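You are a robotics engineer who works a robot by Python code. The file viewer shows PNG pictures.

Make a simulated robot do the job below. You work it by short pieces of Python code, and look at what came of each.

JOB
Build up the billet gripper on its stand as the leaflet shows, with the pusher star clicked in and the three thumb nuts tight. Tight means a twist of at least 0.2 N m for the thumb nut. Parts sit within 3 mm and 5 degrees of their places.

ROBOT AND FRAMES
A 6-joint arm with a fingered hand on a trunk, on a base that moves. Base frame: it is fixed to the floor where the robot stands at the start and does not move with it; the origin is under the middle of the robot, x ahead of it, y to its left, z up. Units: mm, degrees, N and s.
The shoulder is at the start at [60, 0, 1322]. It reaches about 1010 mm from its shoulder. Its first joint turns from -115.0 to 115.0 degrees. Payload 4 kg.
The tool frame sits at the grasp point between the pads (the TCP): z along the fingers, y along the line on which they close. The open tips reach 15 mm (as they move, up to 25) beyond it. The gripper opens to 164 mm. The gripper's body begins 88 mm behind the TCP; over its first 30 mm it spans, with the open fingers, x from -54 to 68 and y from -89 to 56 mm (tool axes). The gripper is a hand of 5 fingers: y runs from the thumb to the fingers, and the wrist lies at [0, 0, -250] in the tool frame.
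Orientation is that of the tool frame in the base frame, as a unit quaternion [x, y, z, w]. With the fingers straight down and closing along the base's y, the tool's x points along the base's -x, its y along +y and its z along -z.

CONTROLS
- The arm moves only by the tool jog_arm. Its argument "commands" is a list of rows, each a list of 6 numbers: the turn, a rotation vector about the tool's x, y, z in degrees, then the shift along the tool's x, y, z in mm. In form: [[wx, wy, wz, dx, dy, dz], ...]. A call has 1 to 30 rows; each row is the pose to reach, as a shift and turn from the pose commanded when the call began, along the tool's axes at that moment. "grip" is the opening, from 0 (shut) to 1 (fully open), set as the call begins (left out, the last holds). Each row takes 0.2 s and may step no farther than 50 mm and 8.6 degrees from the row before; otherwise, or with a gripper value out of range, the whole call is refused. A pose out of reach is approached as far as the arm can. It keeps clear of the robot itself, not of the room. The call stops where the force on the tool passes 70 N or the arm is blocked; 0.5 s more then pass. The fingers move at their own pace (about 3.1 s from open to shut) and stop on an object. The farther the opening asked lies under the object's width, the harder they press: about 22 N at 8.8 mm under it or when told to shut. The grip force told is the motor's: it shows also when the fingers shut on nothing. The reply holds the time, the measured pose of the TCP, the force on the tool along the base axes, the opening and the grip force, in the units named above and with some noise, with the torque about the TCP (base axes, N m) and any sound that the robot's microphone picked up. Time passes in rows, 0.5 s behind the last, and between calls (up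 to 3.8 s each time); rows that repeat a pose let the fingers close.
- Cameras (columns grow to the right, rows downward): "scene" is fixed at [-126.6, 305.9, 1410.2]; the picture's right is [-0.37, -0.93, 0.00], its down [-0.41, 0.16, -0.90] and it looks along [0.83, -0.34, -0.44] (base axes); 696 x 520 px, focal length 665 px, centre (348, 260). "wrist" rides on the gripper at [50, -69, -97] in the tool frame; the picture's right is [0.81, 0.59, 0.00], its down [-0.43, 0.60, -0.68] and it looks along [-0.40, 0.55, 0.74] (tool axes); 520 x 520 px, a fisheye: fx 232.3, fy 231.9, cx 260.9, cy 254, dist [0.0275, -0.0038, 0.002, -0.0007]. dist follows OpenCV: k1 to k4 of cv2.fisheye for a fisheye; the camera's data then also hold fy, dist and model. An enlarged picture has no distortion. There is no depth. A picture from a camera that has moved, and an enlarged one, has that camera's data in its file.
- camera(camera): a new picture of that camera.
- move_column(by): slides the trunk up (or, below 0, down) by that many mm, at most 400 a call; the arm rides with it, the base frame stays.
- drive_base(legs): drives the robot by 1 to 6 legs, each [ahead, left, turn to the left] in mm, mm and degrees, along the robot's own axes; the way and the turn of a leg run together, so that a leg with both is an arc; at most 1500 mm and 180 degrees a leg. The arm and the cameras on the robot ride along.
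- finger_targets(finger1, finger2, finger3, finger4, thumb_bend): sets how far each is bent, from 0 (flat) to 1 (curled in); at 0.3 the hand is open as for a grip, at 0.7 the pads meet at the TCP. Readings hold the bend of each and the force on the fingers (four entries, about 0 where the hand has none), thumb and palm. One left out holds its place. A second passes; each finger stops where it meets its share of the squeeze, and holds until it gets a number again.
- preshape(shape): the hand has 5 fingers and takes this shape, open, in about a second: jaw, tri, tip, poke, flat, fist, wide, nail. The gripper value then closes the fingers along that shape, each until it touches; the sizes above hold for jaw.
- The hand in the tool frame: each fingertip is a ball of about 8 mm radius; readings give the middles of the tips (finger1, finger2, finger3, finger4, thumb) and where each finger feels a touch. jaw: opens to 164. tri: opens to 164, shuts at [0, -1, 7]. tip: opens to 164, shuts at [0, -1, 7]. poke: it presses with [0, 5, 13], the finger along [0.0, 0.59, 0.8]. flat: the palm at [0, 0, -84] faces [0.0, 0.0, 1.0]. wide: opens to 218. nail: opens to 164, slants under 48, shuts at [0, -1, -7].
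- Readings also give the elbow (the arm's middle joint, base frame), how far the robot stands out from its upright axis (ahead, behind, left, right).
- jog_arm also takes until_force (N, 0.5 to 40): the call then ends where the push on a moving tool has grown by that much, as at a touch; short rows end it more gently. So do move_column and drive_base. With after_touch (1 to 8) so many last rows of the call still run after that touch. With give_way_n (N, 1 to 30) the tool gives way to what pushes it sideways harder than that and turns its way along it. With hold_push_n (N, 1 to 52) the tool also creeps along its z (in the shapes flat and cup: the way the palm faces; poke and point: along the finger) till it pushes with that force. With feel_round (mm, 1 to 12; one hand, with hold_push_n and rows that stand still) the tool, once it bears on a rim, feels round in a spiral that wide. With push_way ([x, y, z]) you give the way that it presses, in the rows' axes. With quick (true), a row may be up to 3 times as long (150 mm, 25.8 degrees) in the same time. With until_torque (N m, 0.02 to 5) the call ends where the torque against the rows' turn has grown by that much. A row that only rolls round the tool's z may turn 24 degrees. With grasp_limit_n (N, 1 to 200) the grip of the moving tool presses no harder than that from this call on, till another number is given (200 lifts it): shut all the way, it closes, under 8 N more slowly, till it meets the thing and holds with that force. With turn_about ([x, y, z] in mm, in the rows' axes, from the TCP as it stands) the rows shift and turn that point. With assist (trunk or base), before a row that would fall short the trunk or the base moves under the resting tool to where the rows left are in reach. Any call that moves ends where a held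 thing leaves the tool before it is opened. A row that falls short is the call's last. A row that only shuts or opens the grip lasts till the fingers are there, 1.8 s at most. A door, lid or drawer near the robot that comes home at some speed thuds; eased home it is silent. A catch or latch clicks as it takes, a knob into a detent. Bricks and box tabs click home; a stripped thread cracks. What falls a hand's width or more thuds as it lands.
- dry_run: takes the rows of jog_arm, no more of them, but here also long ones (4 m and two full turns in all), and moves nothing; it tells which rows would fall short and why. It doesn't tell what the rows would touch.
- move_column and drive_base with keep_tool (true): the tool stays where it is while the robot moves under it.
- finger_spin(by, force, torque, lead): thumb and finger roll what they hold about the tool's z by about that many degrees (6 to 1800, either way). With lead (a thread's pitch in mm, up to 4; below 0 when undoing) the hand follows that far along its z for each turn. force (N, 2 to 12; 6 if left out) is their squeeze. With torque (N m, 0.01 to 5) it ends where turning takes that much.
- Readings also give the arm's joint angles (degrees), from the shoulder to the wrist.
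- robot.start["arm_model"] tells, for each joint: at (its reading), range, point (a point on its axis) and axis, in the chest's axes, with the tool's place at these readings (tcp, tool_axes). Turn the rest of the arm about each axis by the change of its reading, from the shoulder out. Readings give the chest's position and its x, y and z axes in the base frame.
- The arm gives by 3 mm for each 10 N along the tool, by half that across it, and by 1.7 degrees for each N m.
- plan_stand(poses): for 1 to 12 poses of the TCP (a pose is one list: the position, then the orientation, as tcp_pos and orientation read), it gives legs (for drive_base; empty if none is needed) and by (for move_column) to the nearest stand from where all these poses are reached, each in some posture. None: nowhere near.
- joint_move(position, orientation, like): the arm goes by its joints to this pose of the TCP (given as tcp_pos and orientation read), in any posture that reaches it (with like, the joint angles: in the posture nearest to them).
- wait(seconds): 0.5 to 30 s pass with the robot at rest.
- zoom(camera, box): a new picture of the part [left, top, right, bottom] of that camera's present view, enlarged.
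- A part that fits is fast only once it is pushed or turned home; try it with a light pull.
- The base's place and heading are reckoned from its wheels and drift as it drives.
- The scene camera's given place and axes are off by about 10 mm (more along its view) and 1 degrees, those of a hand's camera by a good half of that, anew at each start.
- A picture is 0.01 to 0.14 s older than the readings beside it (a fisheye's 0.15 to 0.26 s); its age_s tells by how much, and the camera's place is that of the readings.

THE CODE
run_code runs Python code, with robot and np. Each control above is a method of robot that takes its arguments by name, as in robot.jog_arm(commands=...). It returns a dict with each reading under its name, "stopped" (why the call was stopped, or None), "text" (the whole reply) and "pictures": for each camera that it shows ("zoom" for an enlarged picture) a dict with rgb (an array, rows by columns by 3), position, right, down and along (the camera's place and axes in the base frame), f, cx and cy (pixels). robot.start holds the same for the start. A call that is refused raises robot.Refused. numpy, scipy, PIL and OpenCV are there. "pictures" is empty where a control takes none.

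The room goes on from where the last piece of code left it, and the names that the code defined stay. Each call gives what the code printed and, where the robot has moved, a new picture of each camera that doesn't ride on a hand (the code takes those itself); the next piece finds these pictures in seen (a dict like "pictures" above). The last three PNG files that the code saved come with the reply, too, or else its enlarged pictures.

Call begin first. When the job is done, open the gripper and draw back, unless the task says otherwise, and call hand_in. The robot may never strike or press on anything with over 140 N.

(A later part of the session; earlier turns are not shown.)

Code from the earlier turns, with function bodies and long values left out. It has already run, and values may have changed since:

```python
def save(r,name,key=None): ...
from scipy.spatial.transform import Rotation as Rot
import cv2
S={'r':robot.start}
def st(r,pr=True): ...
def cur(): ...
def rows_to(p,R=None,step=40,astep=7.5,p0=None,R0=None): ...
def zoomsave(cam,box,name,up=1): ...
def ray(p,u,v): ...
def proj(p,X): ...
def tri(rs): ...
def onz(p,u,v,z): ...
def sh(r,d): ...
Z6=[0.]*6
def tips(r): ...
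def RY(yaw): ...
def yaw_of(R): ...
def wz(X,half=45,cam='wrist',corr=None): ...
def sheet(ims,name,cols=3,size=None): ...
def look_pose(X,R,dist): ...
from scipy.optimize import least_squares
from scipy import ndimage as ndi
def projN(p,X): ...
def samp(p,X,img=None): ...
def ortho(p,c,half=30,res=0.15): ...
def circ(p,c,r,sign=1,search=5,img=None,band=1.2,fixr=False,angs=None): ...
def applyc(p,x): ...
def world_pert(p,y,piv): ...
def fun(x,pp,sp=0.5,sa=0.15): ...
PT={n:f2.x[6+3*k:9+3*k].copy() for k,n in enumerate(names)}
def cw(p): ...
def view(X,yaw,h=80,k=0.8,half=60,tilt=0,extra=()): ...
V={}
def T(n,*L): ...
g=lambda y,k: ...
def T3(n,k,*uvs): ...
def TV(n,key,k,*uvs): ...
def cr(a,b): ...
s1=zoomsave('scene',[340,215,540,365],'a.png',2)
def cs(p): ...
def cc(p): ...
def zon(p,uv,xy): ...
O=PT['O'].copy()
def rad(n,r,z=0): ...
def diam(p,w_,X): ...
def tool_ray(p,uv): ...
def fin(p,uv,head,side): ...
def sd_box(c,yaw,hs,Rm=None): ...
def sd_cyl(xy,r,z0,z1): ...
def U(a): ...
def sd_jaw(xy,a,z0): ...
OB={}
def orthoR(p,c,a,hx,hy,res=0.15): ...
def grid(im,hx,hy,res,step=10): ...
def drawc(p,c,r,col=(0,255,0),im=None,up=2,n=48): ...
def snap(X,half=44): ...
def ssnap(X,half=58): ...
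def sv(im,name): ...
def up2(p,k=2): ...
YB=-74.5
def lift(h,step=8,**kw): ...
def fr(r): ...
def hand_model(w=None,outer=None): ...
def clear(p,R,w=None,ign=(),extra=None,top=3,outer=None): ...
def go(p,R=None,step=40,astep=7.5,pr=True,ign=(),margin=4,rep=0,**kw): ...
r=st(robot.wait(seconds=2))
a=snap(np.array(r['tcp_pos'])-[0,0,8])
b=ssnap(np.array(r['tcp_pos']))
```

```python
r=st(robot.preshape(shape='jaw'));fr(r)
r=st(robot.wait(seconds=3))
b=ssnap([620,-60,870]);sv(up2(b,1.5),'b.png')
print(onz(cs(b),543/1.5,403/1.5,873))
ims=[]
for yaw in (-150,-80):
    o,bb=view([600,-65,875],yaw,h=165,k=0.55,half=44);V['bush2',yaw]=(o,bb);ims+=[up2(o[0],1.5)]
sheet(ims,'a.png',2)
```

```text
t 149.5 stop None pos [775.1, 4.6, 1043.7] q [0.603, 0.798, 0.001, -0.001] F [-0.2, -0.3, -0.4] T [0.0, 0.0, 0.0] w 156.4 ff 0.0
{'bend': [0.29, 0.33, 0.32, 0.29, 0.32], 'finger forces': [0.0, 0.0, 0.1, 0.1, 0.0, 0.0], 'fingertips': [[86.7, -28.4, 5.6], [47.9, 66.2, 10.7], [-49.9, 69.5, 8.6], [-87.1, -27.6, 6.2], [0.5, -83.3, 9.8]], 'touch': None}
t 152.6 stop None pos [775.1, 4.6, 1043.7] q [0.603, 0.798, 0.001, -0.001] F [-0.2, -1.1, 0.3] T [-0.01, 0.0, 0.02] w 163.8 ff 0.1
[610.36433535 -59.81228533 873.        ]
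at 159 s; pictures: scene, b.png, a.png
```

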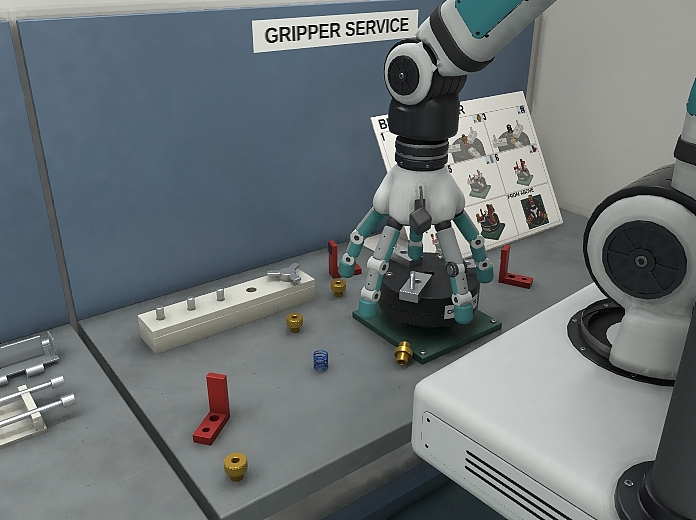

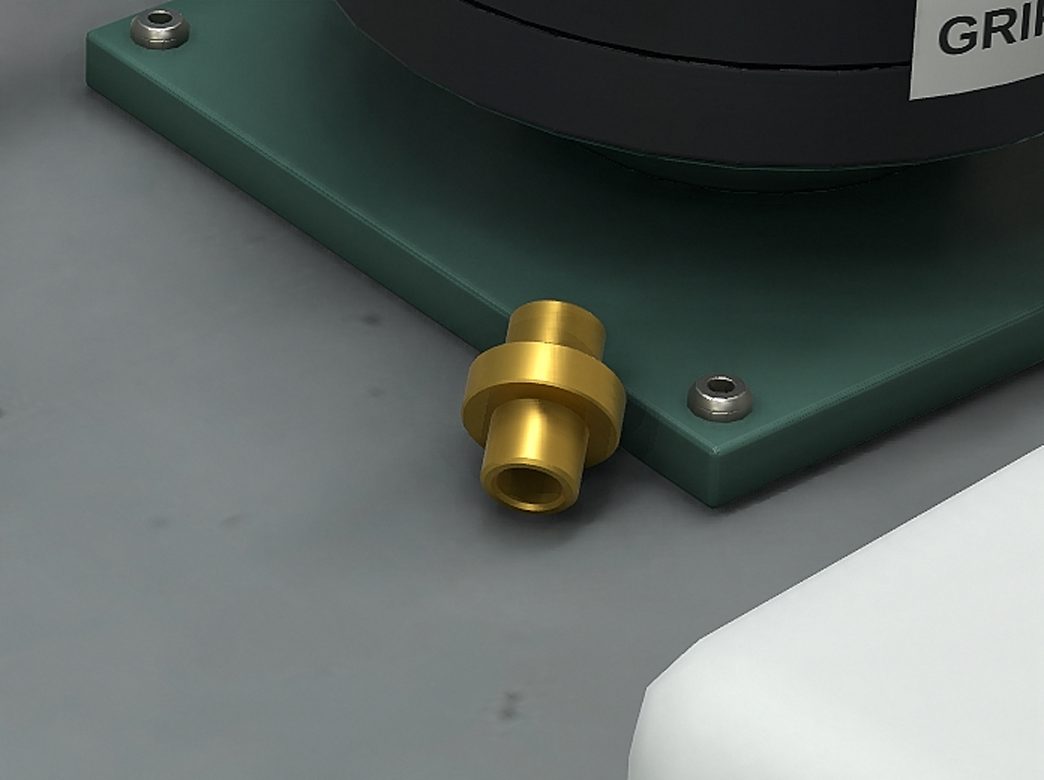

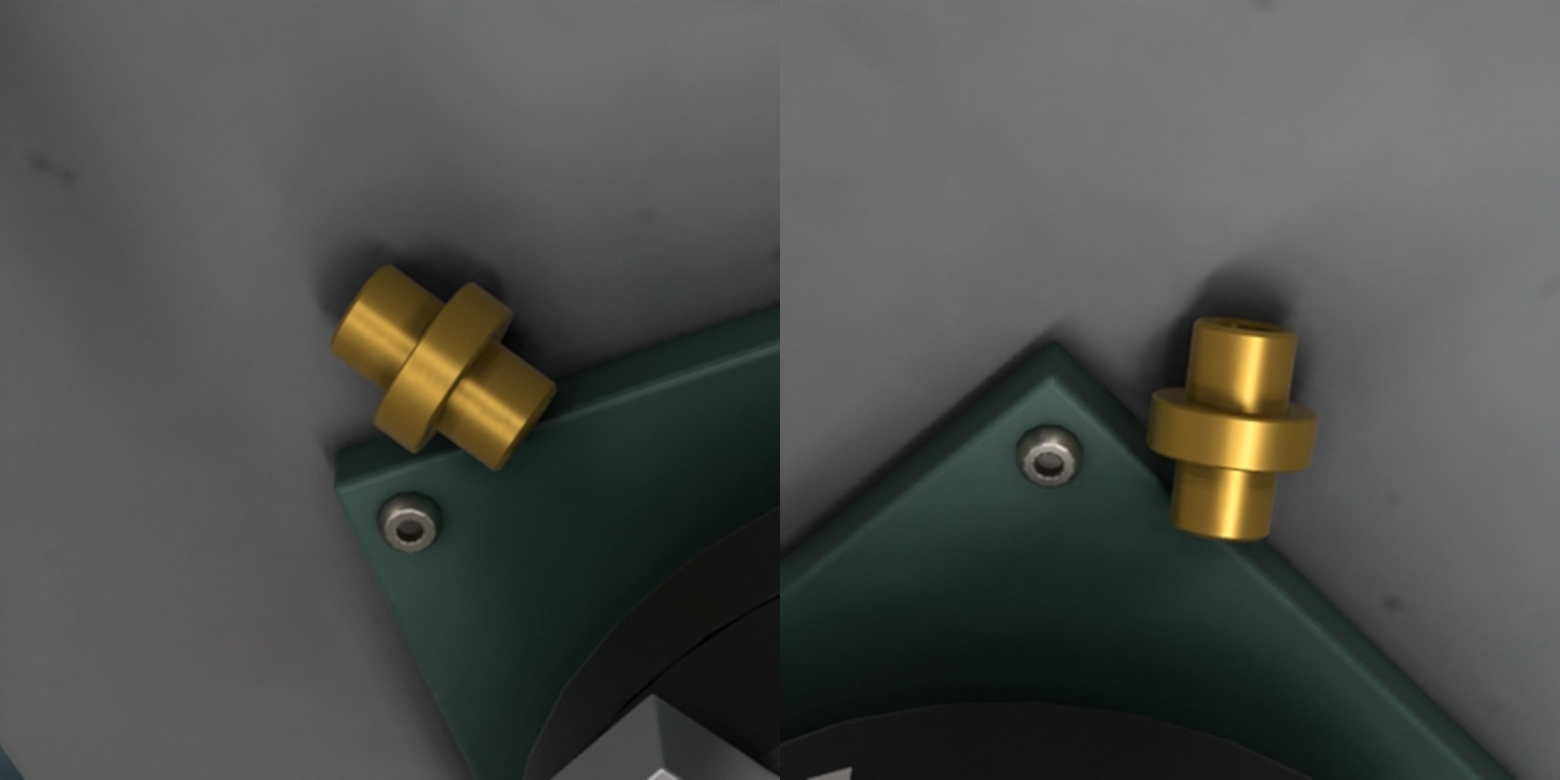

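```python
def masks(p):
    im=p['rgb'].astype(float);R_,G,B=im[...,0],im[...,1],im[...,2];s=R_+G+B+30
    return dict(brass=(R_-B)/s-0.11+np.minimum(0,(G/(R_+5)-0.45)),red=(R_-G)/s-0.13+np.minimum(0,0.55-G/(R_+5)),blue=(B-R_)/s-0.12+np.minimum(0,(B-G)/s-0.06),teal=(G-R_)/s-0.05)
def contour_rays(p,kind,X,rmax=30,n=120):
    m=masks(p);mk=ndi.binary_fill_holes(ndi.gaussian_filter(m[kind],0.7)>0)
    lab,nl=ndi.label(mk);u=projN(cc(p),X);rp=rmax*p['f']/((np.array(X)-cc(p)['position'])@cc(p)['along'])
    keep=np.zeros_like(mk)
    for l in range(1,nl+1):
        yy,xx=np.nonzero(lab==l)
        if len(yy)>60 and np.hypot(xx.mean()-u[0],yy.mean()-u[1])<rp: keep|=lab==l
    cs_,_=cv2.findContours(keep.astype(np.uint8),cv2.RETR_EXTERNAL,cv2.CHAIN_APPROX_NONE)
    P=np.vstack([c[:,0] for c in cs_]).astype(float)
    P=P[np.linspace(0,len(P)-1,min(n,len(P))).astype(int)]
    tl=ndi.binary_dilation(ndi.binary_opening(m['teal']>0,iterations=2),iterations=5)
    occ=tl[P[:,1].astype(int),P[:,0].astype(int)]
    g=ndi.gaussian_filter(keep.astype(float),2);gy,gx=np.gradient(g);N=-np.stack([gx,gy],-1)[P[:,1].astype(int),P[:,0].astype(int)];N/=np.linalg.norm(N,axis=1)[:,None]+1e-9
    P=P+0.5+0.5*N
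    q=cc(p);D=np.array([ray(q,*uv)[1] for uv in P])
    return dict(o=np.array(q['position']),D=D,P=P,occ=occ,p=p)
def sd_rev(P,c,ax,prof):
    d=P-c;s=d@ax;r=np.sqrt(np.maximum((d*d).sum(-1)-s*s,0));out=None
    for s0,s1,rr,ch in prof:
        a=r-rr+ch;b=np.abs(s-(s0+s1)/2)-(s1-s0)/2+ch
        v=np.hypot(np.maximum(a,0),np.maximum(b,0))+np.minimum(np.maximum(a,b),0)-ch
        out=v if out is None else np.minimum(out,v)
    return out
def ray_min(cr_,f,c,span=28,n=141):
    t=((c-cr_['o'])@cr_['D'].T)[:,None]+np.linspace(-span,span,n)[None]
    P=cr_['o']+cr_['D'][:,None]*t[...,None]
    return f(P).min(1)
def axv(h,e): h,e=np.radians([h,e]);return np.array([np.cos(h)*np.cos(e),np.sin(h)*np.cos(e),np.sin(e)])
def draw_rev(p,c,ax,prof,up=2,im=None,col=(0,255,0)):
    im=up2(p,up) if im is None else im
    e1=np.cross(ax,[0.3,0.5,0.1]);e1/=np.linalg.norm(e1);e2=np.cross(ax,e1);an=np.linspace(0,2*np.pi,48)
    for s0,s1,rr,ch in prof:
        for s in(s0,s1):
            for q in projN(cc(p),c+ax*s+rr*(np.outer(np.cos(an),e1)+np.outer(np.sin(an),e2)))*up: cv2.circle(im,(int(q[0]),int(q[1])),1,col,-1)
    return im
X0=np.array([610,-60,873.])
CR=[contour_rays(p,'brass',X0) for p in(b,V['bush2',-150][0][0],V['bush2',-80][0][0])]
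def bprof(L0,L1,L2): return [(-L0,0,8,0.5),(0,L1,13,0.5),(L1,L1+L2,8,0.8)]
def fb(x):
    c=x[:3];ax=axv(*x[3:5]);pr=bprof(*x[5:8]);offs=[np.zeros(3),x[8:11],x[11:14]]
    return np.r_[np.concatenate([ray_min(k,lambda P:sd_rev(P,c+o_,ax,pr),c)-x[14] for k,o_ in zip(CR,offs)]),x[8:14]*0.5]
f=least_squares(fb,np.r_[X0,150,-20,10,7.5,12.5,np.zeros(7)],loss='soft_l1',f_scale=0.2,diff_step=None,x_scale=1)
print(f.x.round(2),np.median(np.abs(f.fun)))
BP=bprof(*f.x[5:8]);bc=f.x[:3];bax=axv(*f.x[3:5])
sheet([draw_rev(k['p'],bc,bax,BP,1.5) for k in CR[1:]],'a.png',2)
```

```text
[ 6.1110e+02 -6.0800e+01  8.7552e+02  1.4647e+02 -2.2510e+01  1.2060e+01
  8.1800e+00  1.2050e+01  8.0000e-01  5.1000e-01  8.1000e-01  1.1000e-01
  9.3000e-01 -6.0000e-02 -9.0000e-02] 0.10294463496987459
at 159 s; pictures: a.png
```

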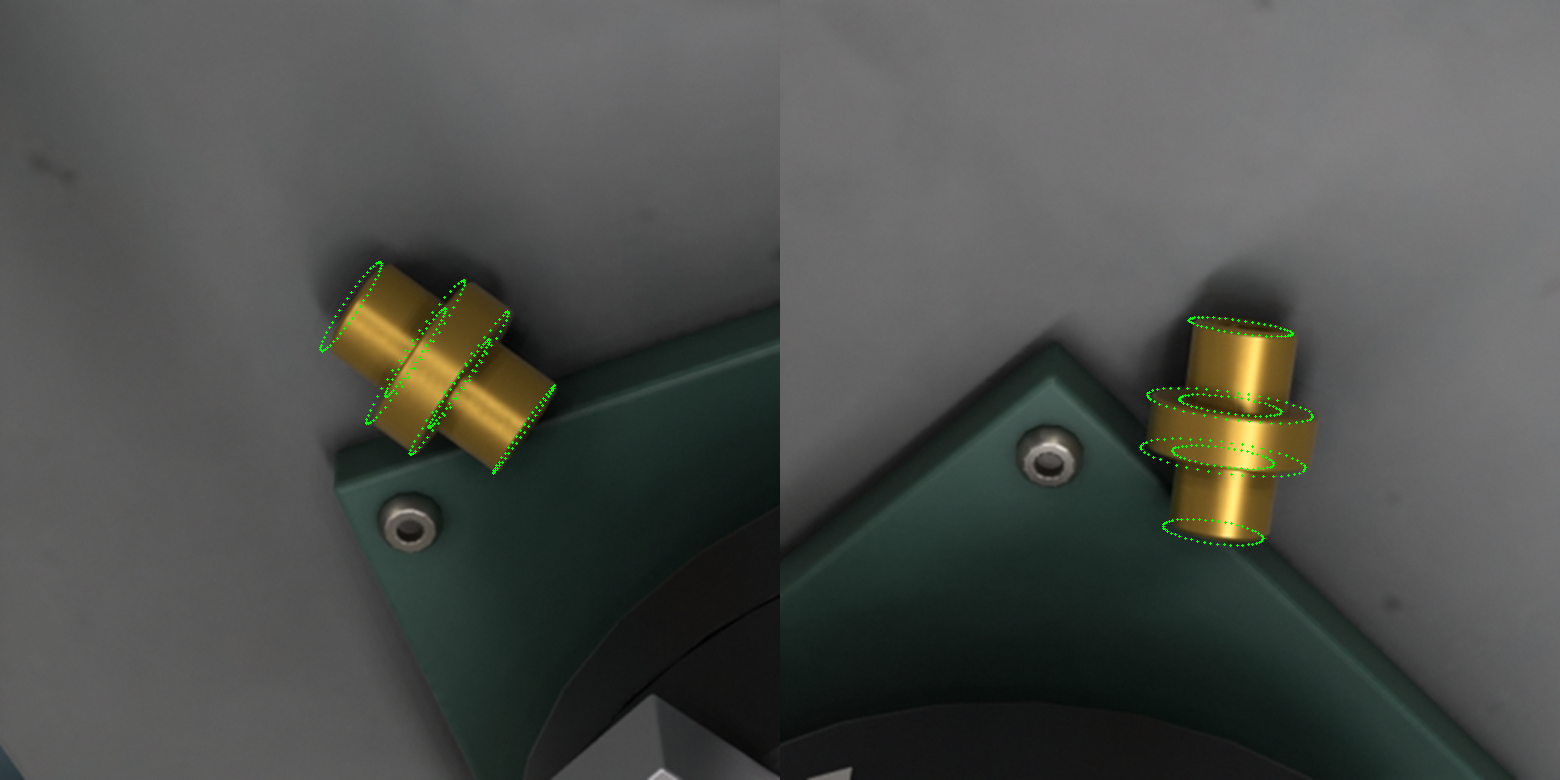

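```python
OB['plate']=sd_box([O[0],O[1],865],15.5,[88,88,5])
print('plate corner',onz(cs(s1),575/2,990/2,870).round(1),onz(cs(s1),89/2,672/2,870).round(1),onz(cs(s1),1126/2,750/2,870).round(1),'screw',onz(cs(s1),578/2,945/2,874.5).round(1), zon(s1,(575/2,1036/2),onz(cs(s1),575/2,990/2,870)))
go([600,20,1040],RY(-52))
r=st(robot.preshape(shape='tip'));r=st(robot.jog_arm(commands=[Z6]*2,grip=0.12));r=st(robot.wait(seconds=2));fr(r)
f4=np.array([-112,-36.4,-10.5])
apex=bc+bax*39.2;print(apex)
def tilt_to(head,a): # tool z leans toward heading 'head' by a degrees
    return Rot.from_rotvec(U(head-90)*a,degrees=True)
Rp=tilt_to(110,10)*RY(-52)
print(Rp.apply([0,0,1]).round(2),Rp.apply(f4).round(1))
for an,z in [(-64,905),(-64,885),(-45,884),(-20,882),(0,880),(25,880),(48,880)]:
    tp=np.r_[apex[:2],z]+44*U(an);p=tp-Rp.apply(f4);print(an,tp.round(1),p.round(1),clear(p,Rp,top=4))
tp=np.r_[apex[:2],885]+44*U(-64);print(robot.dry_run(commands=rows_to(tp-Rp.apply(f4),Rp))['text'])
```

```text
plate corner [593.2 -82.6 870. ] [752.8 -35.3 870. ] [ 636.7 -245.2  870. ] screw [602.2 -87.6 874.5] [592.90729219 -83.18560673 858.49661306]
t 160.8 stop None pos [600.5, 20.7, 1040.7] q [0.438, 0.899, 0.002, -0.003] F [0.2, 0.3, -0.6] T [-0.05, -0.01, 0.0] w 163.8 ff 0.1
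t 161.7 stop None pos [600.4, 20.6, 1040.6] q [0.438, 0.899, 0.002, -0.002] F [-0.5, -0.1, -0.7] T [-0.02, 0.0, 0.0] w 164.0 ff 0.1
t 165.4 stop None pos [600.5, 20.6, 1040.6] q [0.438, 0.899, 0.002, -0.002] F [0.5, -0.4, -0.8] T [-0.02, -0.02, 0.05] w 18.6 ff 0.0
t 167.4 stop None pos [600.4, 20.6, 1040.6] q [0.438, 0.899, 0.002, -0.002] F [-0.1, -0.4, -1.1] T [-0.02, 0.02, -0.03] w 19.0 ff 0.1
{'bend': [0.0, 0.65, 0.65, 0.0, 0.65], 'finger forces': [0.0, 0.0, 0.1, 0.1, 0.0, 0.0], 'fingertips': [[110.8, -35.5, -8.2], [10.5, 13.4, 6.7], [-9.2, 14.6, 7.4], [-113.7, -37.6, -11.4], [0.1, -18.6, 6.7]], 'touch': None}
[580.90932228 -40.79718525 860.51540623]
[-0.06  0.16 -0.98] [  40.3 -110.7  -10.1]
-64 [600.2 -80.3 905. ] [559.9  30.4 915.1] [(16.2, 'body'), (16.4, 'sliderB'), (23.2, 'plate'), (33.2, 'table')]
-64 [600.2 -80.3 885. ] [559.9  30.4 895.1] [(3.2, 'plate'), (13.2, 'table'), (16.2, 'body'), (25.6, 'sliderB')]
-45 [612.  -71.9 884. ] [571.7  38.8 894.1] [(2.2, 'plate'), (11.4, 'body'), (12.2, 'table'), (17.7, 'spring')]
-20 [622.3 -55.8 882. ] [582.   54.9 892.1] [(3.3, 'plate'), (5.2, 'spring'), (10.2, 'table'), (15.3, 'body')]
0 [624.9 -40.8 880. ] [584.6  69.9 890.1] [(3.7, 'spring'), (8.2, 'table'), (13.5, 'plate'), (25.5, 'body')]
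25 [620.8 -22.2 880. ] [580.5  88.5 890.1] [(8.2, 'table'), (15.8, 'spring'), (31.8, 'plate'), (43.3, 'body')]
48 [610.4  -8.1 880. ] [570.1 102.6 890.1] [(8.2, 'table'), (31.4, 'spring'), (41.9, 'nutC'), (47.9, 'plate')]
every row is in reach
fingertips at the last pose, as now bent (base frame): [[464.0, 92.0, 920.0], [564.0, 48.0, 891.0], [577.0, 32.0, 887.0], [601.0, -82.0, 885.0], [545.0, 20.0, 887.0]]
at 167 s; pictures: scene
```

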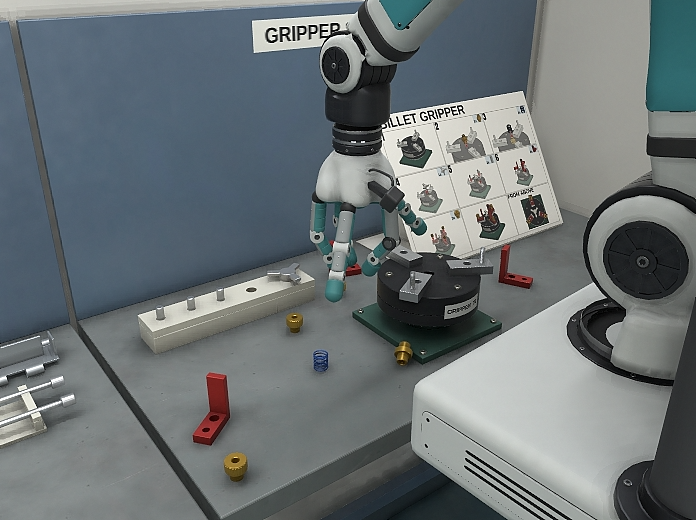

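```python
OB['plate']=sd_box([O[0]+0.5,O[1]-0.5,865],15.5,[83,84,5])
Rp=tilt_to(120,15)*RY(-42)
path=[(-66,886),(-45,884),(-20,882),(0,880),(25,880),(48,880)]
for an,z in path:
    tp=np.r_[apex[:2],z]+44*U(an);p=tp-Rp.apply(f4);print(an,tp.round(1),p.round(1),clear(p,Rp,top=4))
tp=np.r_[apex[:2],888]+44*U(-68);pp=tp-Rp.apply(f4)
d=robot.dry_run(commands=rows_to(pp,Rp))['text'];print(d)
if d.startswith('every'):
    go(pp+[-25,25,70],Rp);go(pp+[0,0,12],Rp,step=15);r=go(pp,Rp,step=6,margin=1,rep=1);fr(r)
    b=ssnap([610,-60,880]);sv(up2(b,1.5),'b.png')
```

```text
-66 [598.8 -81.  886. ] [540.6  19.9 906.3] [(4.0, 'plate'), (14.0, 'table'), (16.9, 'body'), (22.8, 'sliderB')]
-45 [612.  -71.9 884. ] [553.8  29.  904.3] [(2.0, 'plate'), (11.3, 'body'), (12.0, 'table'), (20.4, 'sliderB')]
-20 [622.3 -55.8 882. ] [564.   45.  902.3] [(6.6, 'plate'), (10.0, 'table'), (15.2, 'body'), (23.8, 'spring')]
0 [624.9 -40.8 880. ] [566.7  60.1 900.3] [(8.0, 'table'), (17.9, 'plate'), (20.2, 'spring'), (25.5, 'body')]
25 [620.8 -22.2 880. ] [562.6  78.7 900.3] [(8.0, 'table'), (28.8, 'spring'), (36.4, 'plate'), (43.3, 'body')]
48 [610.4  -8.1 880. ] [552.1  92.8 900.3] [(8.0, 'table'), (43.0, 'spring'), (52.6, 'plate'), (60.8, 'body')]
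every row is in reach
fingertips at the last pose, as now bent (base frame): [[435.0, 61.0, 941.0], [540.0, 37.0, 905.0], [555.0, 24.0, 900.0], [598.0, -83.0, 888.0], [526.0, 7.0, 900.0]]
t 168.5 stop None pos [513.0, 45.3, 977.5] q [0.355, 0.926, 0.081, -0.096] F [-0.7, -0.1, 1.0] T [-0.01, 0.0, -0.01] w 19.0 ff 0.1
t 170.0 stop None pos [539.5, 17.1, 920.1] q [0.353, 0.926, 0.083, -0.105] F [0.7, 0.5, -0.4] T [0.01, 0.05, 0.0] w 19.0 ff 0.1
t 170.8 stop None pos [540.3, 18.3, 907.3] q [0.353, 0.926, 0.082, -0.105] F [-0.2, 0.4, -0.1] T [0.03, -0.03, -0.01] w 19.0 ff 0.0
{'bend': [0.0, 0.65, 0.65, 0.0, 0.65], 'finger forces': [0.0, 0.0, 0.0, 0.0, 0.0, 0.0], 'fingertips': [[110.8, -35.5, -8.2], [10.5, 13.4, 6.7], [-9.2, 14.6, 7.4], [-113.7, -37.6, -11.4], [0.1, -18.6, 6.7]], 'touch': None}
at 171 s; pictures: scene, b.png
```

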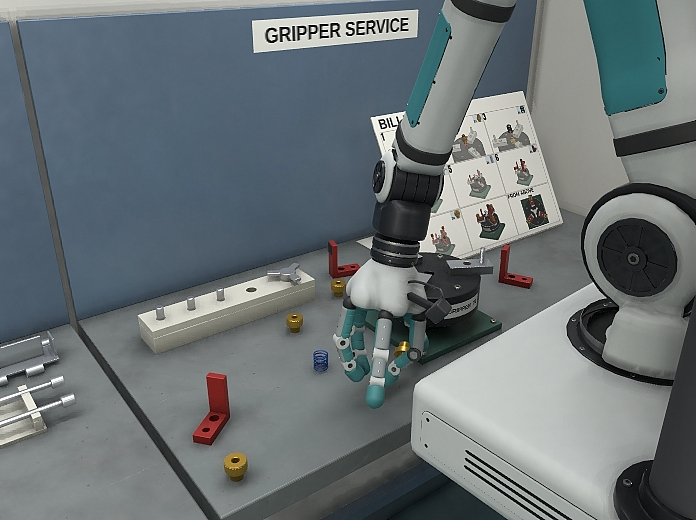

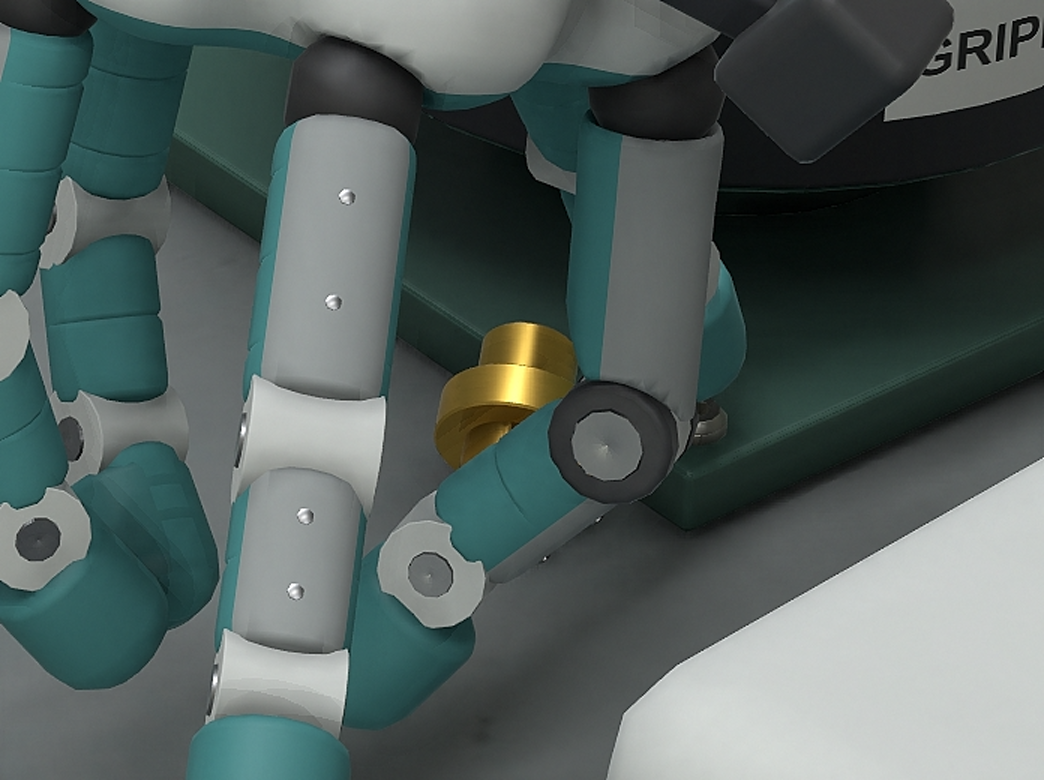

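```python
def path_rows(poses):
    p0,R0_=cur()
    return [list(map(float,np.r_[(R0_.inv()*R).as_rotvec(degrees=True),R0_.inv().apply(np.array(p)-p0)])) for p,R in poses]
f4=np.array(S['r']['fingertips'][3])*0.5+f4*0.5
ans=np.linspace(-66,0,22);zs=np.interp(ans,[-66,-50,-25,0],[886.5,884,882.5,880])
r=st(robot.jog_arm(commands=path_rows([(np.r_[apex[:2],z]+44*U(an)-Rp.apply(f4),Rp) for an,z in zip(ans,zs)]),until_force=5));fr(r)
b=ssnap([610,-40,880]);sv(up2(b,1.5),'b.png')
p=robot.camera(camera='wrist')['pictures']['wrist'];sv(up2(p),'a.png')
```

```text
t 176.3 stop None pos [566.1, 62.1, 900.8] q [0.358, 0.925, 0.082, -0.099] F [-0.4, 0.1, 0.5] T [0.0, -0.05, -0.01] w 19.0 ff 0.0
{'bend': [0.0, 0.65, 0.65, 0.0, 0.65], 'finger forces': [0.1, 0.0, 0.0, 0.0, 0.0, 0.0], 'fingertips': [[110.8, -35.5, -8.2], [10.5, 13.4, 6.7], [-9.2, 14.6, 7.4], [-114.4, -36.3, -11.9], [0.1, -18.6, 6.7]], 'touch': None}
at 177 s; pictures: scene, b.png, a.png
```

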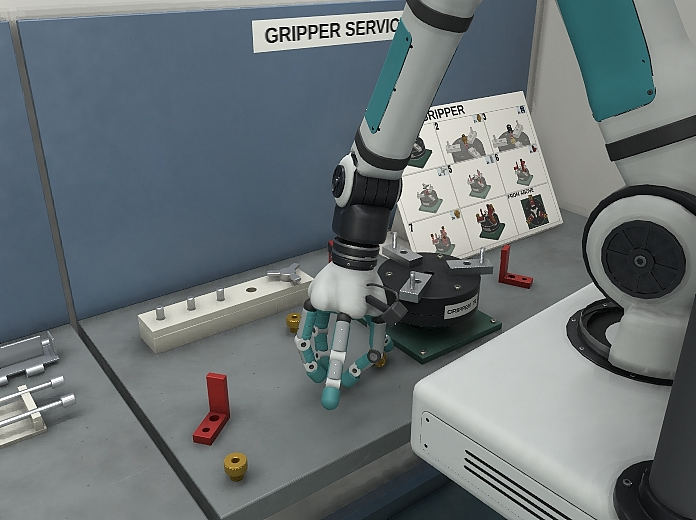

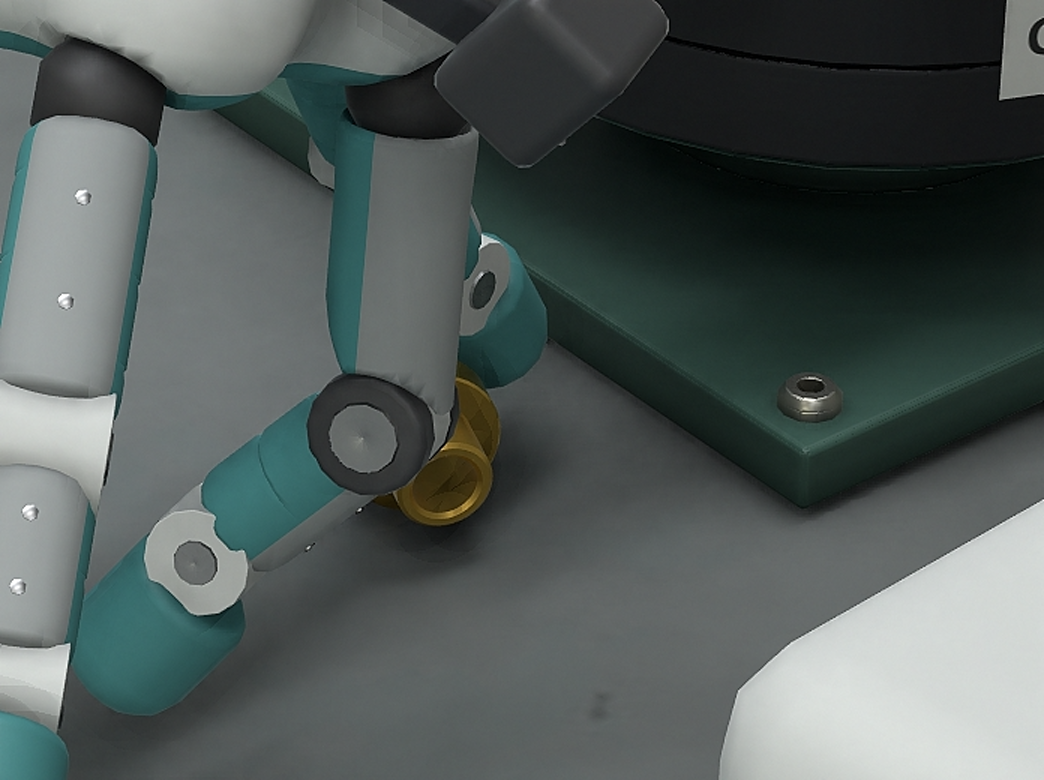

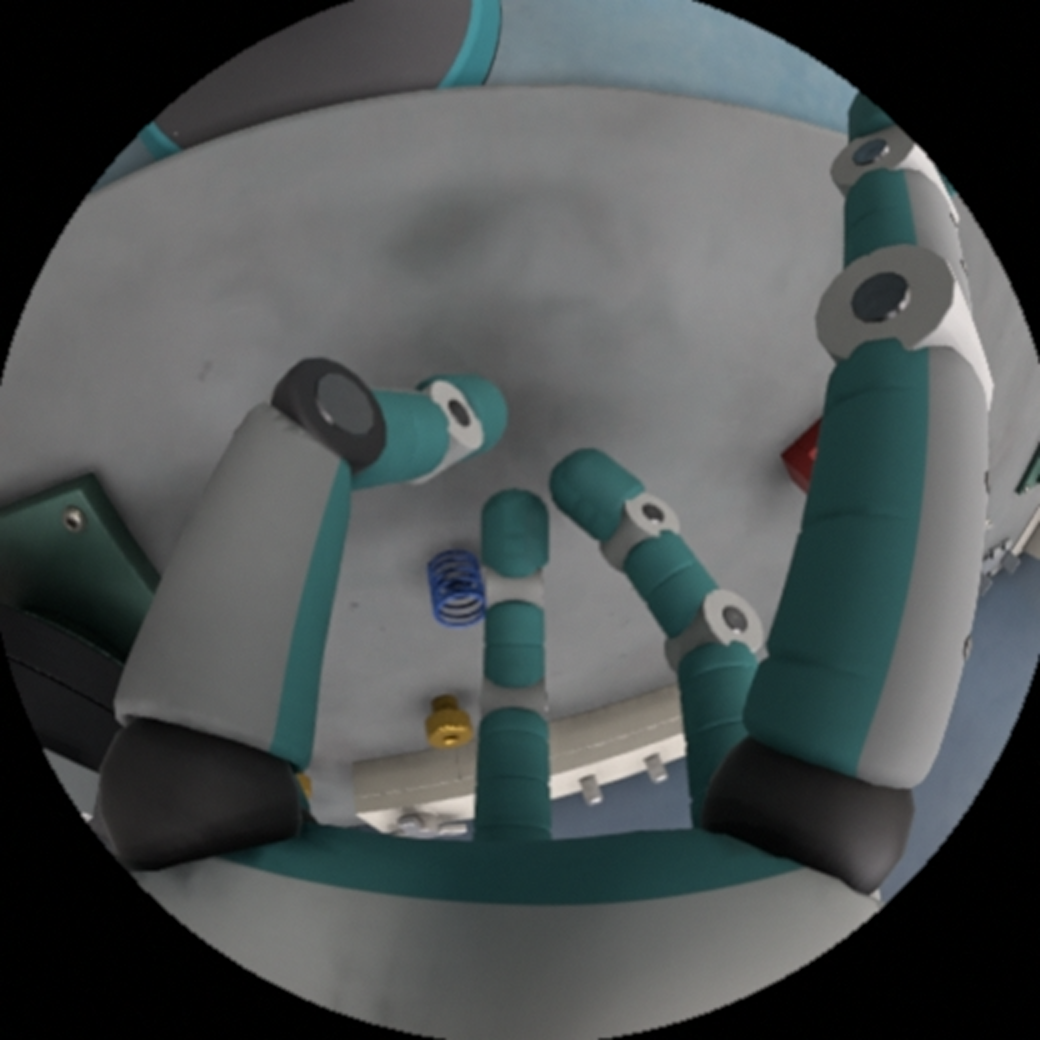

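```python
p,R=cur();go(p+[4,-5,12],Rp,step=4,pr=False);go(p+[0,0,120],Rp,step=20)
go([600,130,1040],RY(-150))
r=st(robot.wait(seconds=2))
b=ssnap([600,-30,875]);sv(up2(b,1.5),'b.png')
a1=snap([600,-30,875]);sv(up2(a1,1.5),'a.png')
```

```text
t 179.7 stop None pos [563.7, 62.8, 1020.3] q [0.356, 0.925, 0.082, -0.1] F [-0.8, 0.0, 0.4] T [0.0, -0.03, 0.01] w 19.0 ff 0.0
t 183.1 stop None pos [603.4, 128.4, 1039.9] q [0.966, 0.258, 0.0, 0.0] F [-0.4, 0.5, 0.1] T [0.01, -0.05, -0.01] w 19.0 ff 0.0
t 185.1 stop None pos [603.4, 128.4, 1039.8] q [0.966, 0.258, 0.0, 0.0] F [0.1, -0.1, 0.9] T [-0.01, -0.04, 0.0] w 19.0 ff 0.1
at 185 s; pictures: scene, b.png, a.png
```

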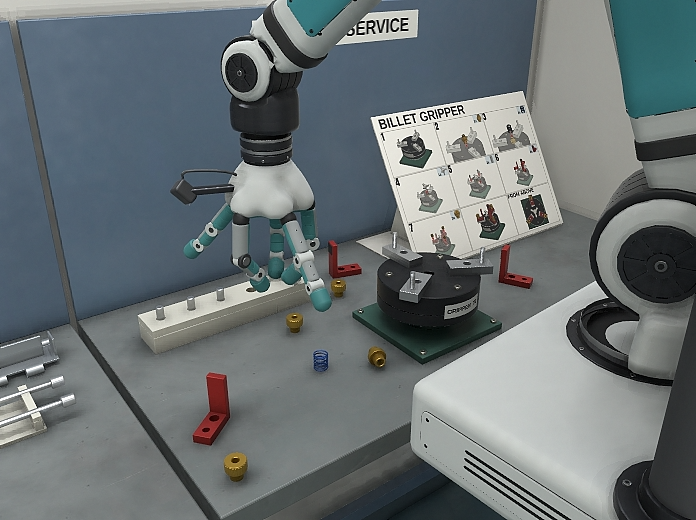

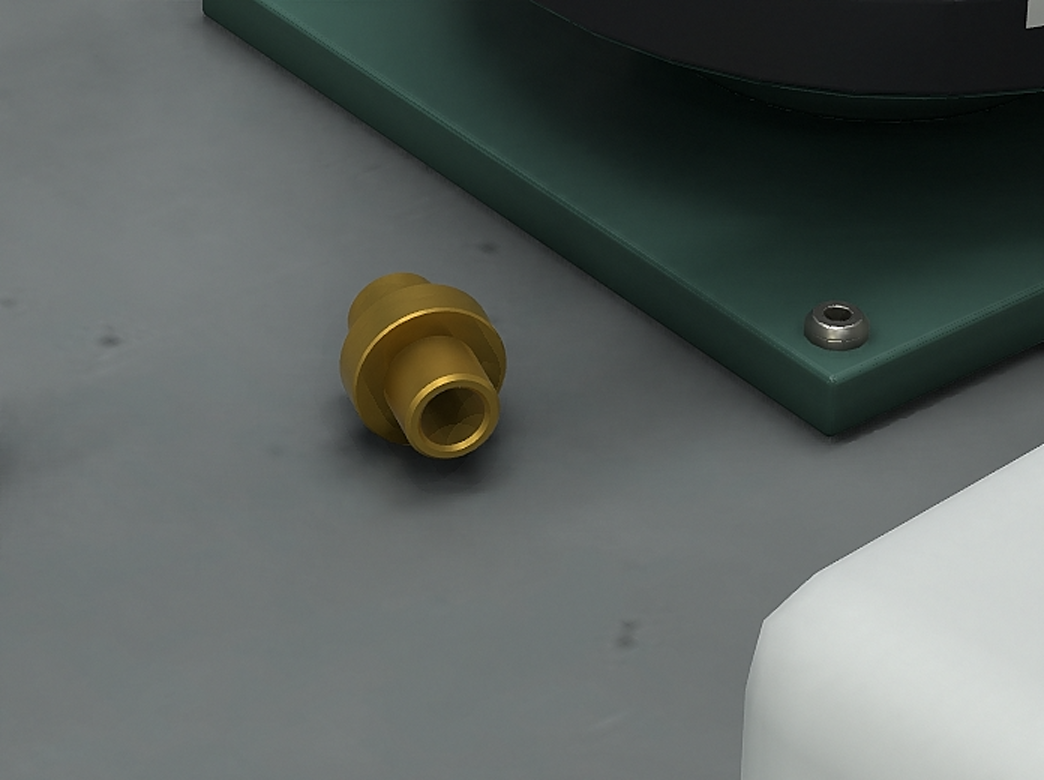

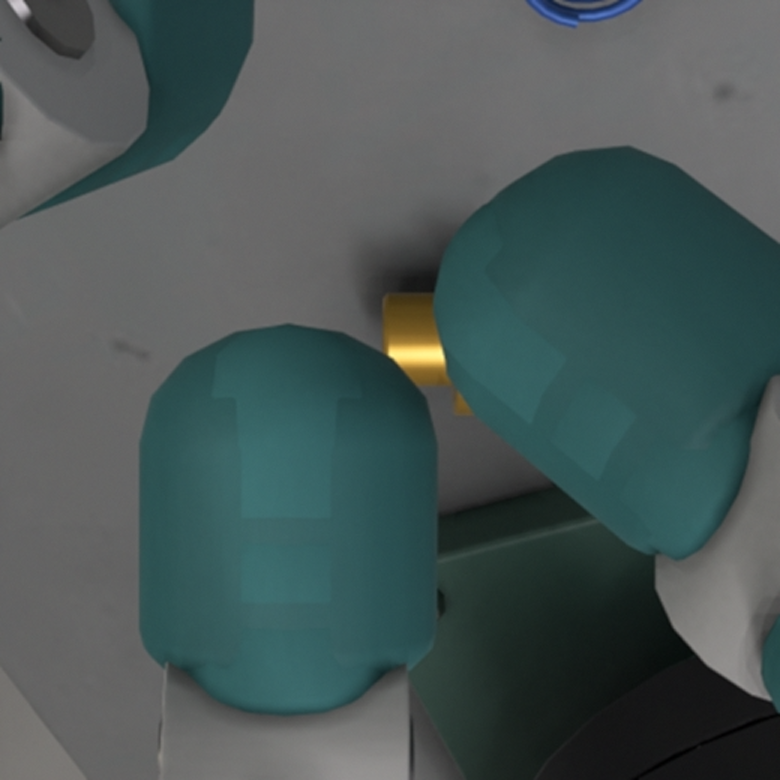

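```python
def fit_rev(pics,kind,prof,c0,h0,e0,rmax=30,prior=None,shrink=-0.08):
    CR=[contour_rays(p,kind,c0,rmax) for p in pics];n=len(CR)
    def fb(x):
        c=x[:3];ax=axv(*x[3:5]);out=[]
        for i,k in enumerate(CR):
            o_=x[5+3*i:8+3*i];d=ray_min(k,lambda P:sd_rev(P,c+o_,ax,prof),c)-shrink
            out+=[np.where(k['occ'],np.maximum(d,0),d),o_*0.6]
        if prior: out.append(prior(x))
        return np.concatenate(out)
    f=least_squares(fb,np.r_[c0,h0,e0,np.zeros(3*n)],loss='soft_l1',f_scale=0.2)
    print('fit',f.x[:5].round(2),'offs',f.x[5:].round(1),'med',np.median(np.abs(f.fun)).round(2));return f.x
BP=[(-16,-4,8,0.5),(-4,4,13,0.5),(4,16,8,0.8)]
r=st(robot.jog_arm(commands=[Z6]*2,grip=0.8))
a1=snap([605,-22,873])
R=RY(-225);go([700,10,1050],R);st(robot.wait(seconds=1),False)
a2=snap([605,-22,873])
sheet([up2(a1,1.5),up2(a2,1.5)],'a.png',2)
x=fit_rev([b,a1,a2],'brass',BP,np.array([605,-22,873.]),178,0)
```

```text
t 187.6 stop None pos [603.4, 128.4, 1039.8] q [0.966, 0.258, 0.0, 0.0] F [0.2, 0.0, 1.3] T [-0.05, 0.0, -0.04] w 128.6 ff 0.1
t 190.1 stop None pos [698.9, 9.4, 1048.9] q [0.923, -0.384, -0.004, -0.002] F [-0.3, -0.1, 0.1] T [0.0, -0.01, -0.02] w 128.6 ff 0.1
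fit [ 6.1593e+02 -1.9770e+01  8.7357e+02  1.7461e+02  1.8000e-01] offs [-1.7  0.3 -0.1 -0.1  0.   1.5  0.8 -0.2 -0.2] med 0.07
at 191 s; pictures: scene, a.png
```

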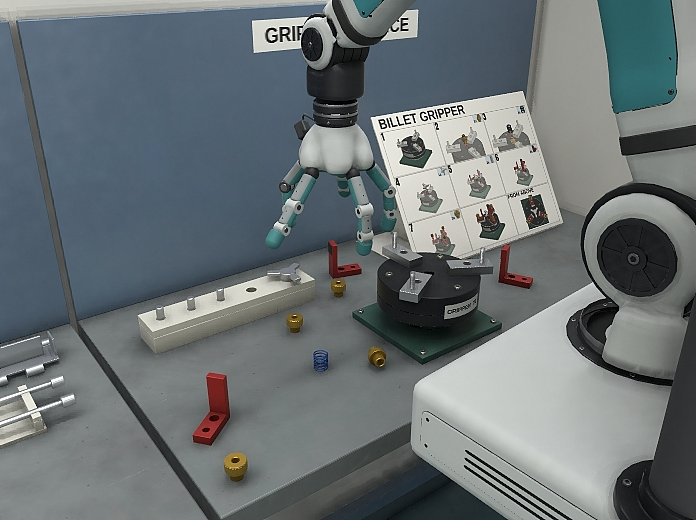

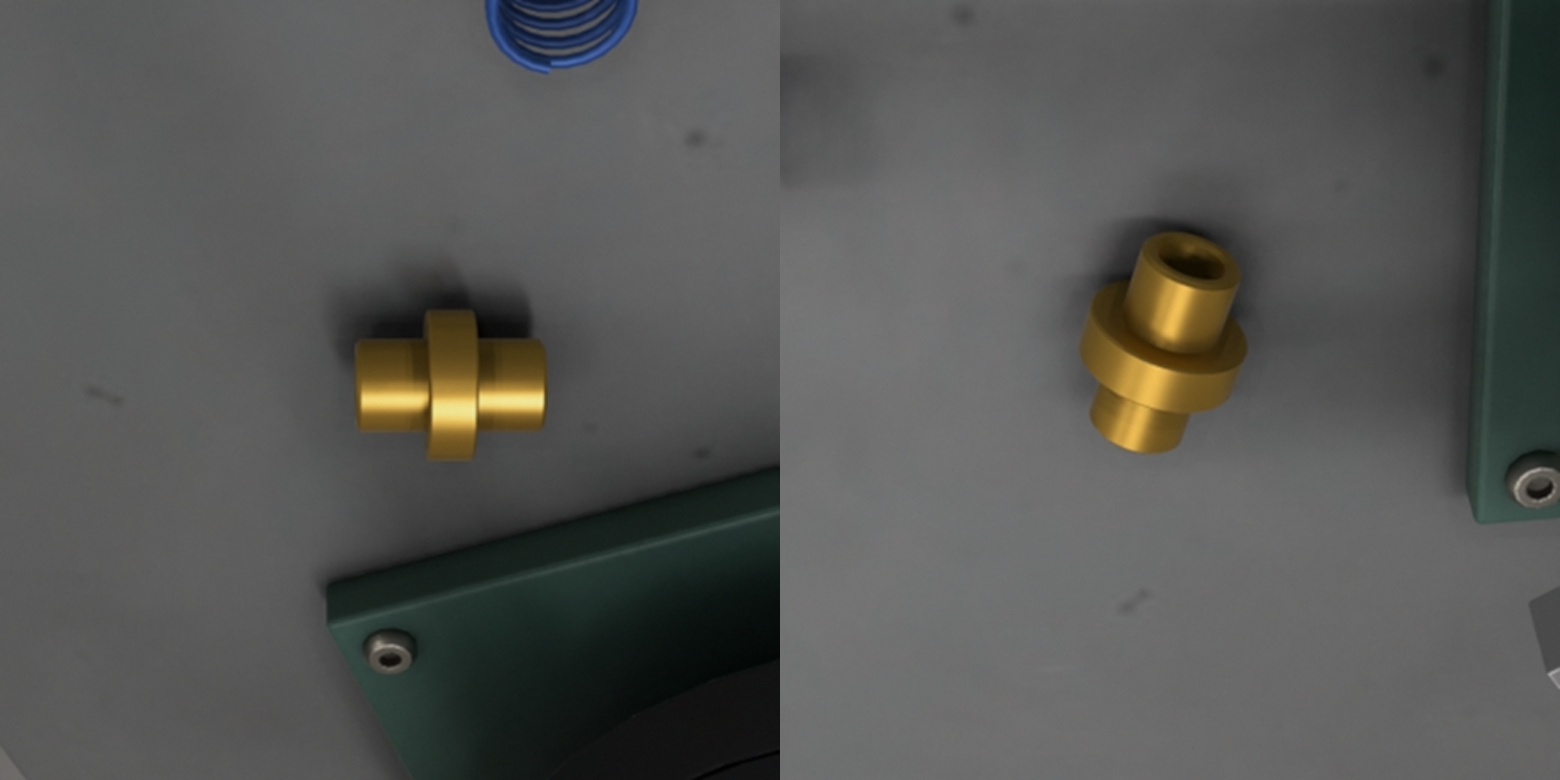

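```python
bc=np.array([616.0,-19.8,873.]);bh=174.6
AM=robot.start['arm_model'];JI=[0,1,3,4,5,6]
def fk(q,chest=None):
    r=S['r'];cp=np.array(r['chest position']);cR=np.array(r['chest axes']).T
    p=np.array(AM['tcp']);M=np.array(AM['tool_axes']).T
    for j,qq in list(zip(JI,q))[::-1]:
        Rj=Rot.from_rotvec(np.array(AM['axis'][j])*(qq-AM['at'][j]),degrees=True).as_matrix();pt=np.array(AM['point'][j])
        p=Rj@(p-pt)+pt;M=Rj@M
    return cp+cR@p,cR@M
def qnow(): return np.array(S['r']['joint angles'])[JI]
def ik(p,R,q0=None):
    q0=qnow() if q0 is None else q0
    def e(q):
        a,M=fk(q);return np.r_[a-p,(Rot.from_matrix(M)*R.inv()).as_rotvec()*200]
    f=least_squares(e,q0,xtol=1e-5,ftol=1e-6);q=f.x
    rg=np.array(AM['range'])[JI];return q,float(np.minimum(q-rg[:,0],rg[:,1]-q).min()),float(np.linalg.norm(f.fun))
print(fk(qnow())[0],S['r']['tcp_pos'])
def pivot_pose(c,h,phi,alpha0=42,s=10.5):
    # c: xy of the low rim's contact, h: heading of the raised end, phi: elevation of the bush's axis
    ax=axv(h,phi);nrm=axv(h,phi+90);piv=np.r_[c,860.]
    G=piv+nrm*8+ax*(16+s)
    al=alpha0-(phi-22.6)
    R=tilt_to(h+180,al)*RY(h-90)
    return G-R.apply([0,0,6.5]),R
res=[]
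for x in range(520,740,30):
  for y in range(0,200,30):
    for h in range(60,300,30):
        m=min(clear(*pivot_pose((x,y),h,ph),26,['table'],outer=o)[0][0] for ph in(22.6,55,90) for o in(94,118))
        edge=(np.array([x,y,0])-PT['tcorner']*[1,1,0])@U(15.5)
        if m>12 and edge>90: res.append((x,y,h,m,edge))
print(len(res))
out=[]
for x,y,h,m,edge in res:
    js=[]
    for ph in(22.6,90):
        p,R=pivot_pose((x,y),h,ph);q0=np.array([-20,20,110,0,50,((-(h-90)+20-70)+180)%360-180.]);js.append(ik(p,R,q0))
    if min(j[1] for j in js)>4 and max(j[2] for j in js)<1: out.append((x,y,h,m,round(edge),[j[0].round() for j in js]))
for o in out: print(o)
print(clear(*pivot_pose((560,60),120,22.6),24,outer=118),clear(*pivot_pose((560,60),120,90),14,outer=94))
```

```text
[ 696.94659687   10.62957285 1050.07585408] [698.6, 9.8, 1048.9]
8
(550, 90, 120, 17.6, 93, [array([-46.,  39., 119., -40.,  58., -22.]), array([  -2.,   24.,  135.,   48.,   35., -142.])])
(580, 30, 90, 12.4, 106, [array([-30.,  42., 111., -28.,  64., -19.]), array([   9.,   20.,  143.,   67.,   27., -142.])])
(580, 60, 90, 13.5, 114, [array([-32.,  44., 107., -26.,  67., -19.]), array([   4.,   21.,  142.,   69.,   26., -139.])])
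(580, 90, 270, 15.7, 122, [array([ 12.,  30., 141.,  88.,  42.,  13.]), array([-29.,  34., 115., -21.,  52., 155.])])
(670, 120, 180, 20.1, 217, [array([ -32.,   32.,  137., -115.,   36.,  -15.]), array([  -7.,   46.,   92.,   13.,   65., -160.])])
(670, 150, 180, 12.7, 225, [array([ -35.,   33.,  133., -109.,   36.,  -20.]), array([ -10.,   48.,   88.,   14.,   67., -158.])])
[(-1.8, 'table'), (37.4, 'jawL'), (50.2, 'spring')] [(0.9, 'spring'), (4.7, 'table'), (11.8, 'sliderB')]
at 191 s; pictures: none, as the robot has not moved
```

```python
for al in(6,9,12,15):
  for hd in(265,285):
    R=tilt_to(hd,al)*RY(bh);p=bc+[0,0,2.5]-R.apply([0,0,6.5])
    print(al,hd,p.round(1),clear(p,R,34,outer=118,top=4),clear(p,R,22,outer=94,top=3))
for x,y,h in[(670,120,180),(665,125,185),(675,125,175),(680,130,180)]:
    c=np.r_[x,y,873.]+17*U(h)
    print(x,y,h,[min(clear(*pivot_pose((x,y),h,ph),26,['table'],outer=o)[0] for o in(94,118)) for ph in(22.6,40,55,70,90)],[clear(c+[0,0,8],RY(h),34,['table'],outer=o,top=1) for o in(94,118)])
```

```text
6 265 [616.1 -19.1 882. ] [(-1.7, 'sliderB'), (-1.1, 'body'), (4.4, 'table'), (14.0, 'studB')] [(-1.3, 'sliderB'), (0.5, 'body'), (3.2, 'table')]
6 285 [615.8 -19.1 882. ] [(-3.7, 'sliderB'), (-0.2, 'body'), (4.6, 'table'), (12.9, 'studB')] [(-3.4, 'sliderB'), (0.2, 'table'), (1.3, 'body')]
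9 265 [616.1 -18.8 881.9] [(0.9, 'sliderB'), (1.2, 'body'), (3.1, 'table'), (13.4, 'spring')] [(1.1, 'sliderB'), (1.6, 'table'), (2.7, 'body')]
9 285 [615.7 -18.8 881.9] [(-2.1, 'sliderB'), (2.5, 'body'), (3.3, 'table'), (14.2, 'spring')] [(-2.9, 'table'), (-1.8, 'sliderB'), (4.1, 'body')]
12 265 [616.1 -18.5 881.9] [(1.8, 'table'), (3.5, 'body'), (3.8, 'sliderB'), (11.2, 'spring')] [(0.1, 'table'), (4.0, 'sliderB'), (5.1, 'body')]
12 285 [615.7 -18.5 881.9] [(0.5, 'sliderB'), (2.1, 'table'), (5.4, 'body'), (12.3, 'spring')] [(-5.9, 'table'), (1.0, 'sliderB'), (6.9, 'body')]
15 265 [616.1 -18.1 881.8] [(0.5, 'table'), (5.9, 'sliderB'), (6.0, 'body'), (8.5, 'spring')] [(-1.5, 'table'), (6.4, 'sliderB'), (7.5, 'body')]
15 285 [615.6 -18.2 881.8] [(0.9, 'table'), (1.8, 'sliderB'), (8.4, 'body'), (10.2, 'spring')] [(-8.9, 'table'), (2.6, 'sliderB'), (9.8, 'body')]
670 120 180 [(21.6, 'spring'), (19.3, 'spring'), (20.1, 'spring'), (25.1, 'spring'), (22.8, 'nutA')] [[(7.9, 'spring')], [(7.9, 'spring')]]
665 125 185 [(21.7, 'spring'), (21.1, 'spring'), (21.9, 'spring'), (26.8, 'spring'), (16.8, 'nutA')] [[(9.7, 'spring')], [(9.7, 'spring')]]
675 125 175 [(18.2, 'spring'), (27.4, 'spring'), (27.8, 'spring'), (31.7, 'spring'), (21.5, 'rack')] [[(15.7, 'spring')], [(3.8, 'rack')]]
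680 130 180 [(24.0, 'spring'), (26.0, 'spring'), (29.0, 'spring'), (23.1, 'nutA'), (10.5, 'nutA')] [[(17.1, 'spring')], [(-1.9, 'rack')]]
at 191 s; pictures: none, as the robot has not moved
```

```python
Rg=tilt_to(265,13)*RY(bh);pg=bc+[0,0,2.5]-Rg.apply([0,0,6.5]);dz=Rg.apply([0,0,-1.])
go([620,20,1050],RY(bh),grip=34/164)
st(robot.wait(seconds=1.5),False)
go(pg+dz*130,Rg)
r=go(pg+dz*30,Rg,step=20,rep=2,margin=3);fr(r)
a=snap(bc)
x=fit_rev([a],'brass',BP,bc,bh,0,prior=lambda x:np.r_[(x[2]-873)*10,x[4]*2,x[5:8]*5])
sv(draw_rev(a,x[:3],axv(*x[3:5]),BP),'a.png')
```

```text
t 192.7 stop None pos [619.4, 21.1, 1051.2] q [0.999, -0.047, 0.003, 0.001] F [-0.3, 0.4, -0.3] T [0.02, 0.0, 0.01] w 51.0 ff 0.2
t 195.1 stop None pos [618.0, 11.2, 1007.2] q [0.992, -0.045, -0.008, 0.114] F [0.8, -0.3, 0.1] T [0.02, 0.05, 0.03] w 34.0 ff 0.0
t 196.5 stop None pos [618.6, -10.3, 912.1] q [0.993, -0.046, -0.003, 0.111] F [-0.8, 0.0, -0.4] T [0.04, 0.04, -0.02] w 34.0 ff 0.0
{'bend': [0.0, 0.62, 0.62, 0.0, 0.61], 'finger forces': [0.0, 0.0, 0.0, 0.1, 0.0, 0.0], 'fingertips': [[110.6, -35.4, -9.1], [14.6, 20.2, 6.4], [-15.0, 21.1, 7.8], [-112.9, -37.5, -11.1], [0.1, -24.9, 7.4]], 'touch': None}
fit [ 6.1541e+02 -1.9320e+01  8.7301e+02  1.7517e+02 -9.0000e-02] offs [0.  0.  0.1] med 0.08
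at 197 s; pictures: scene, a.png
```

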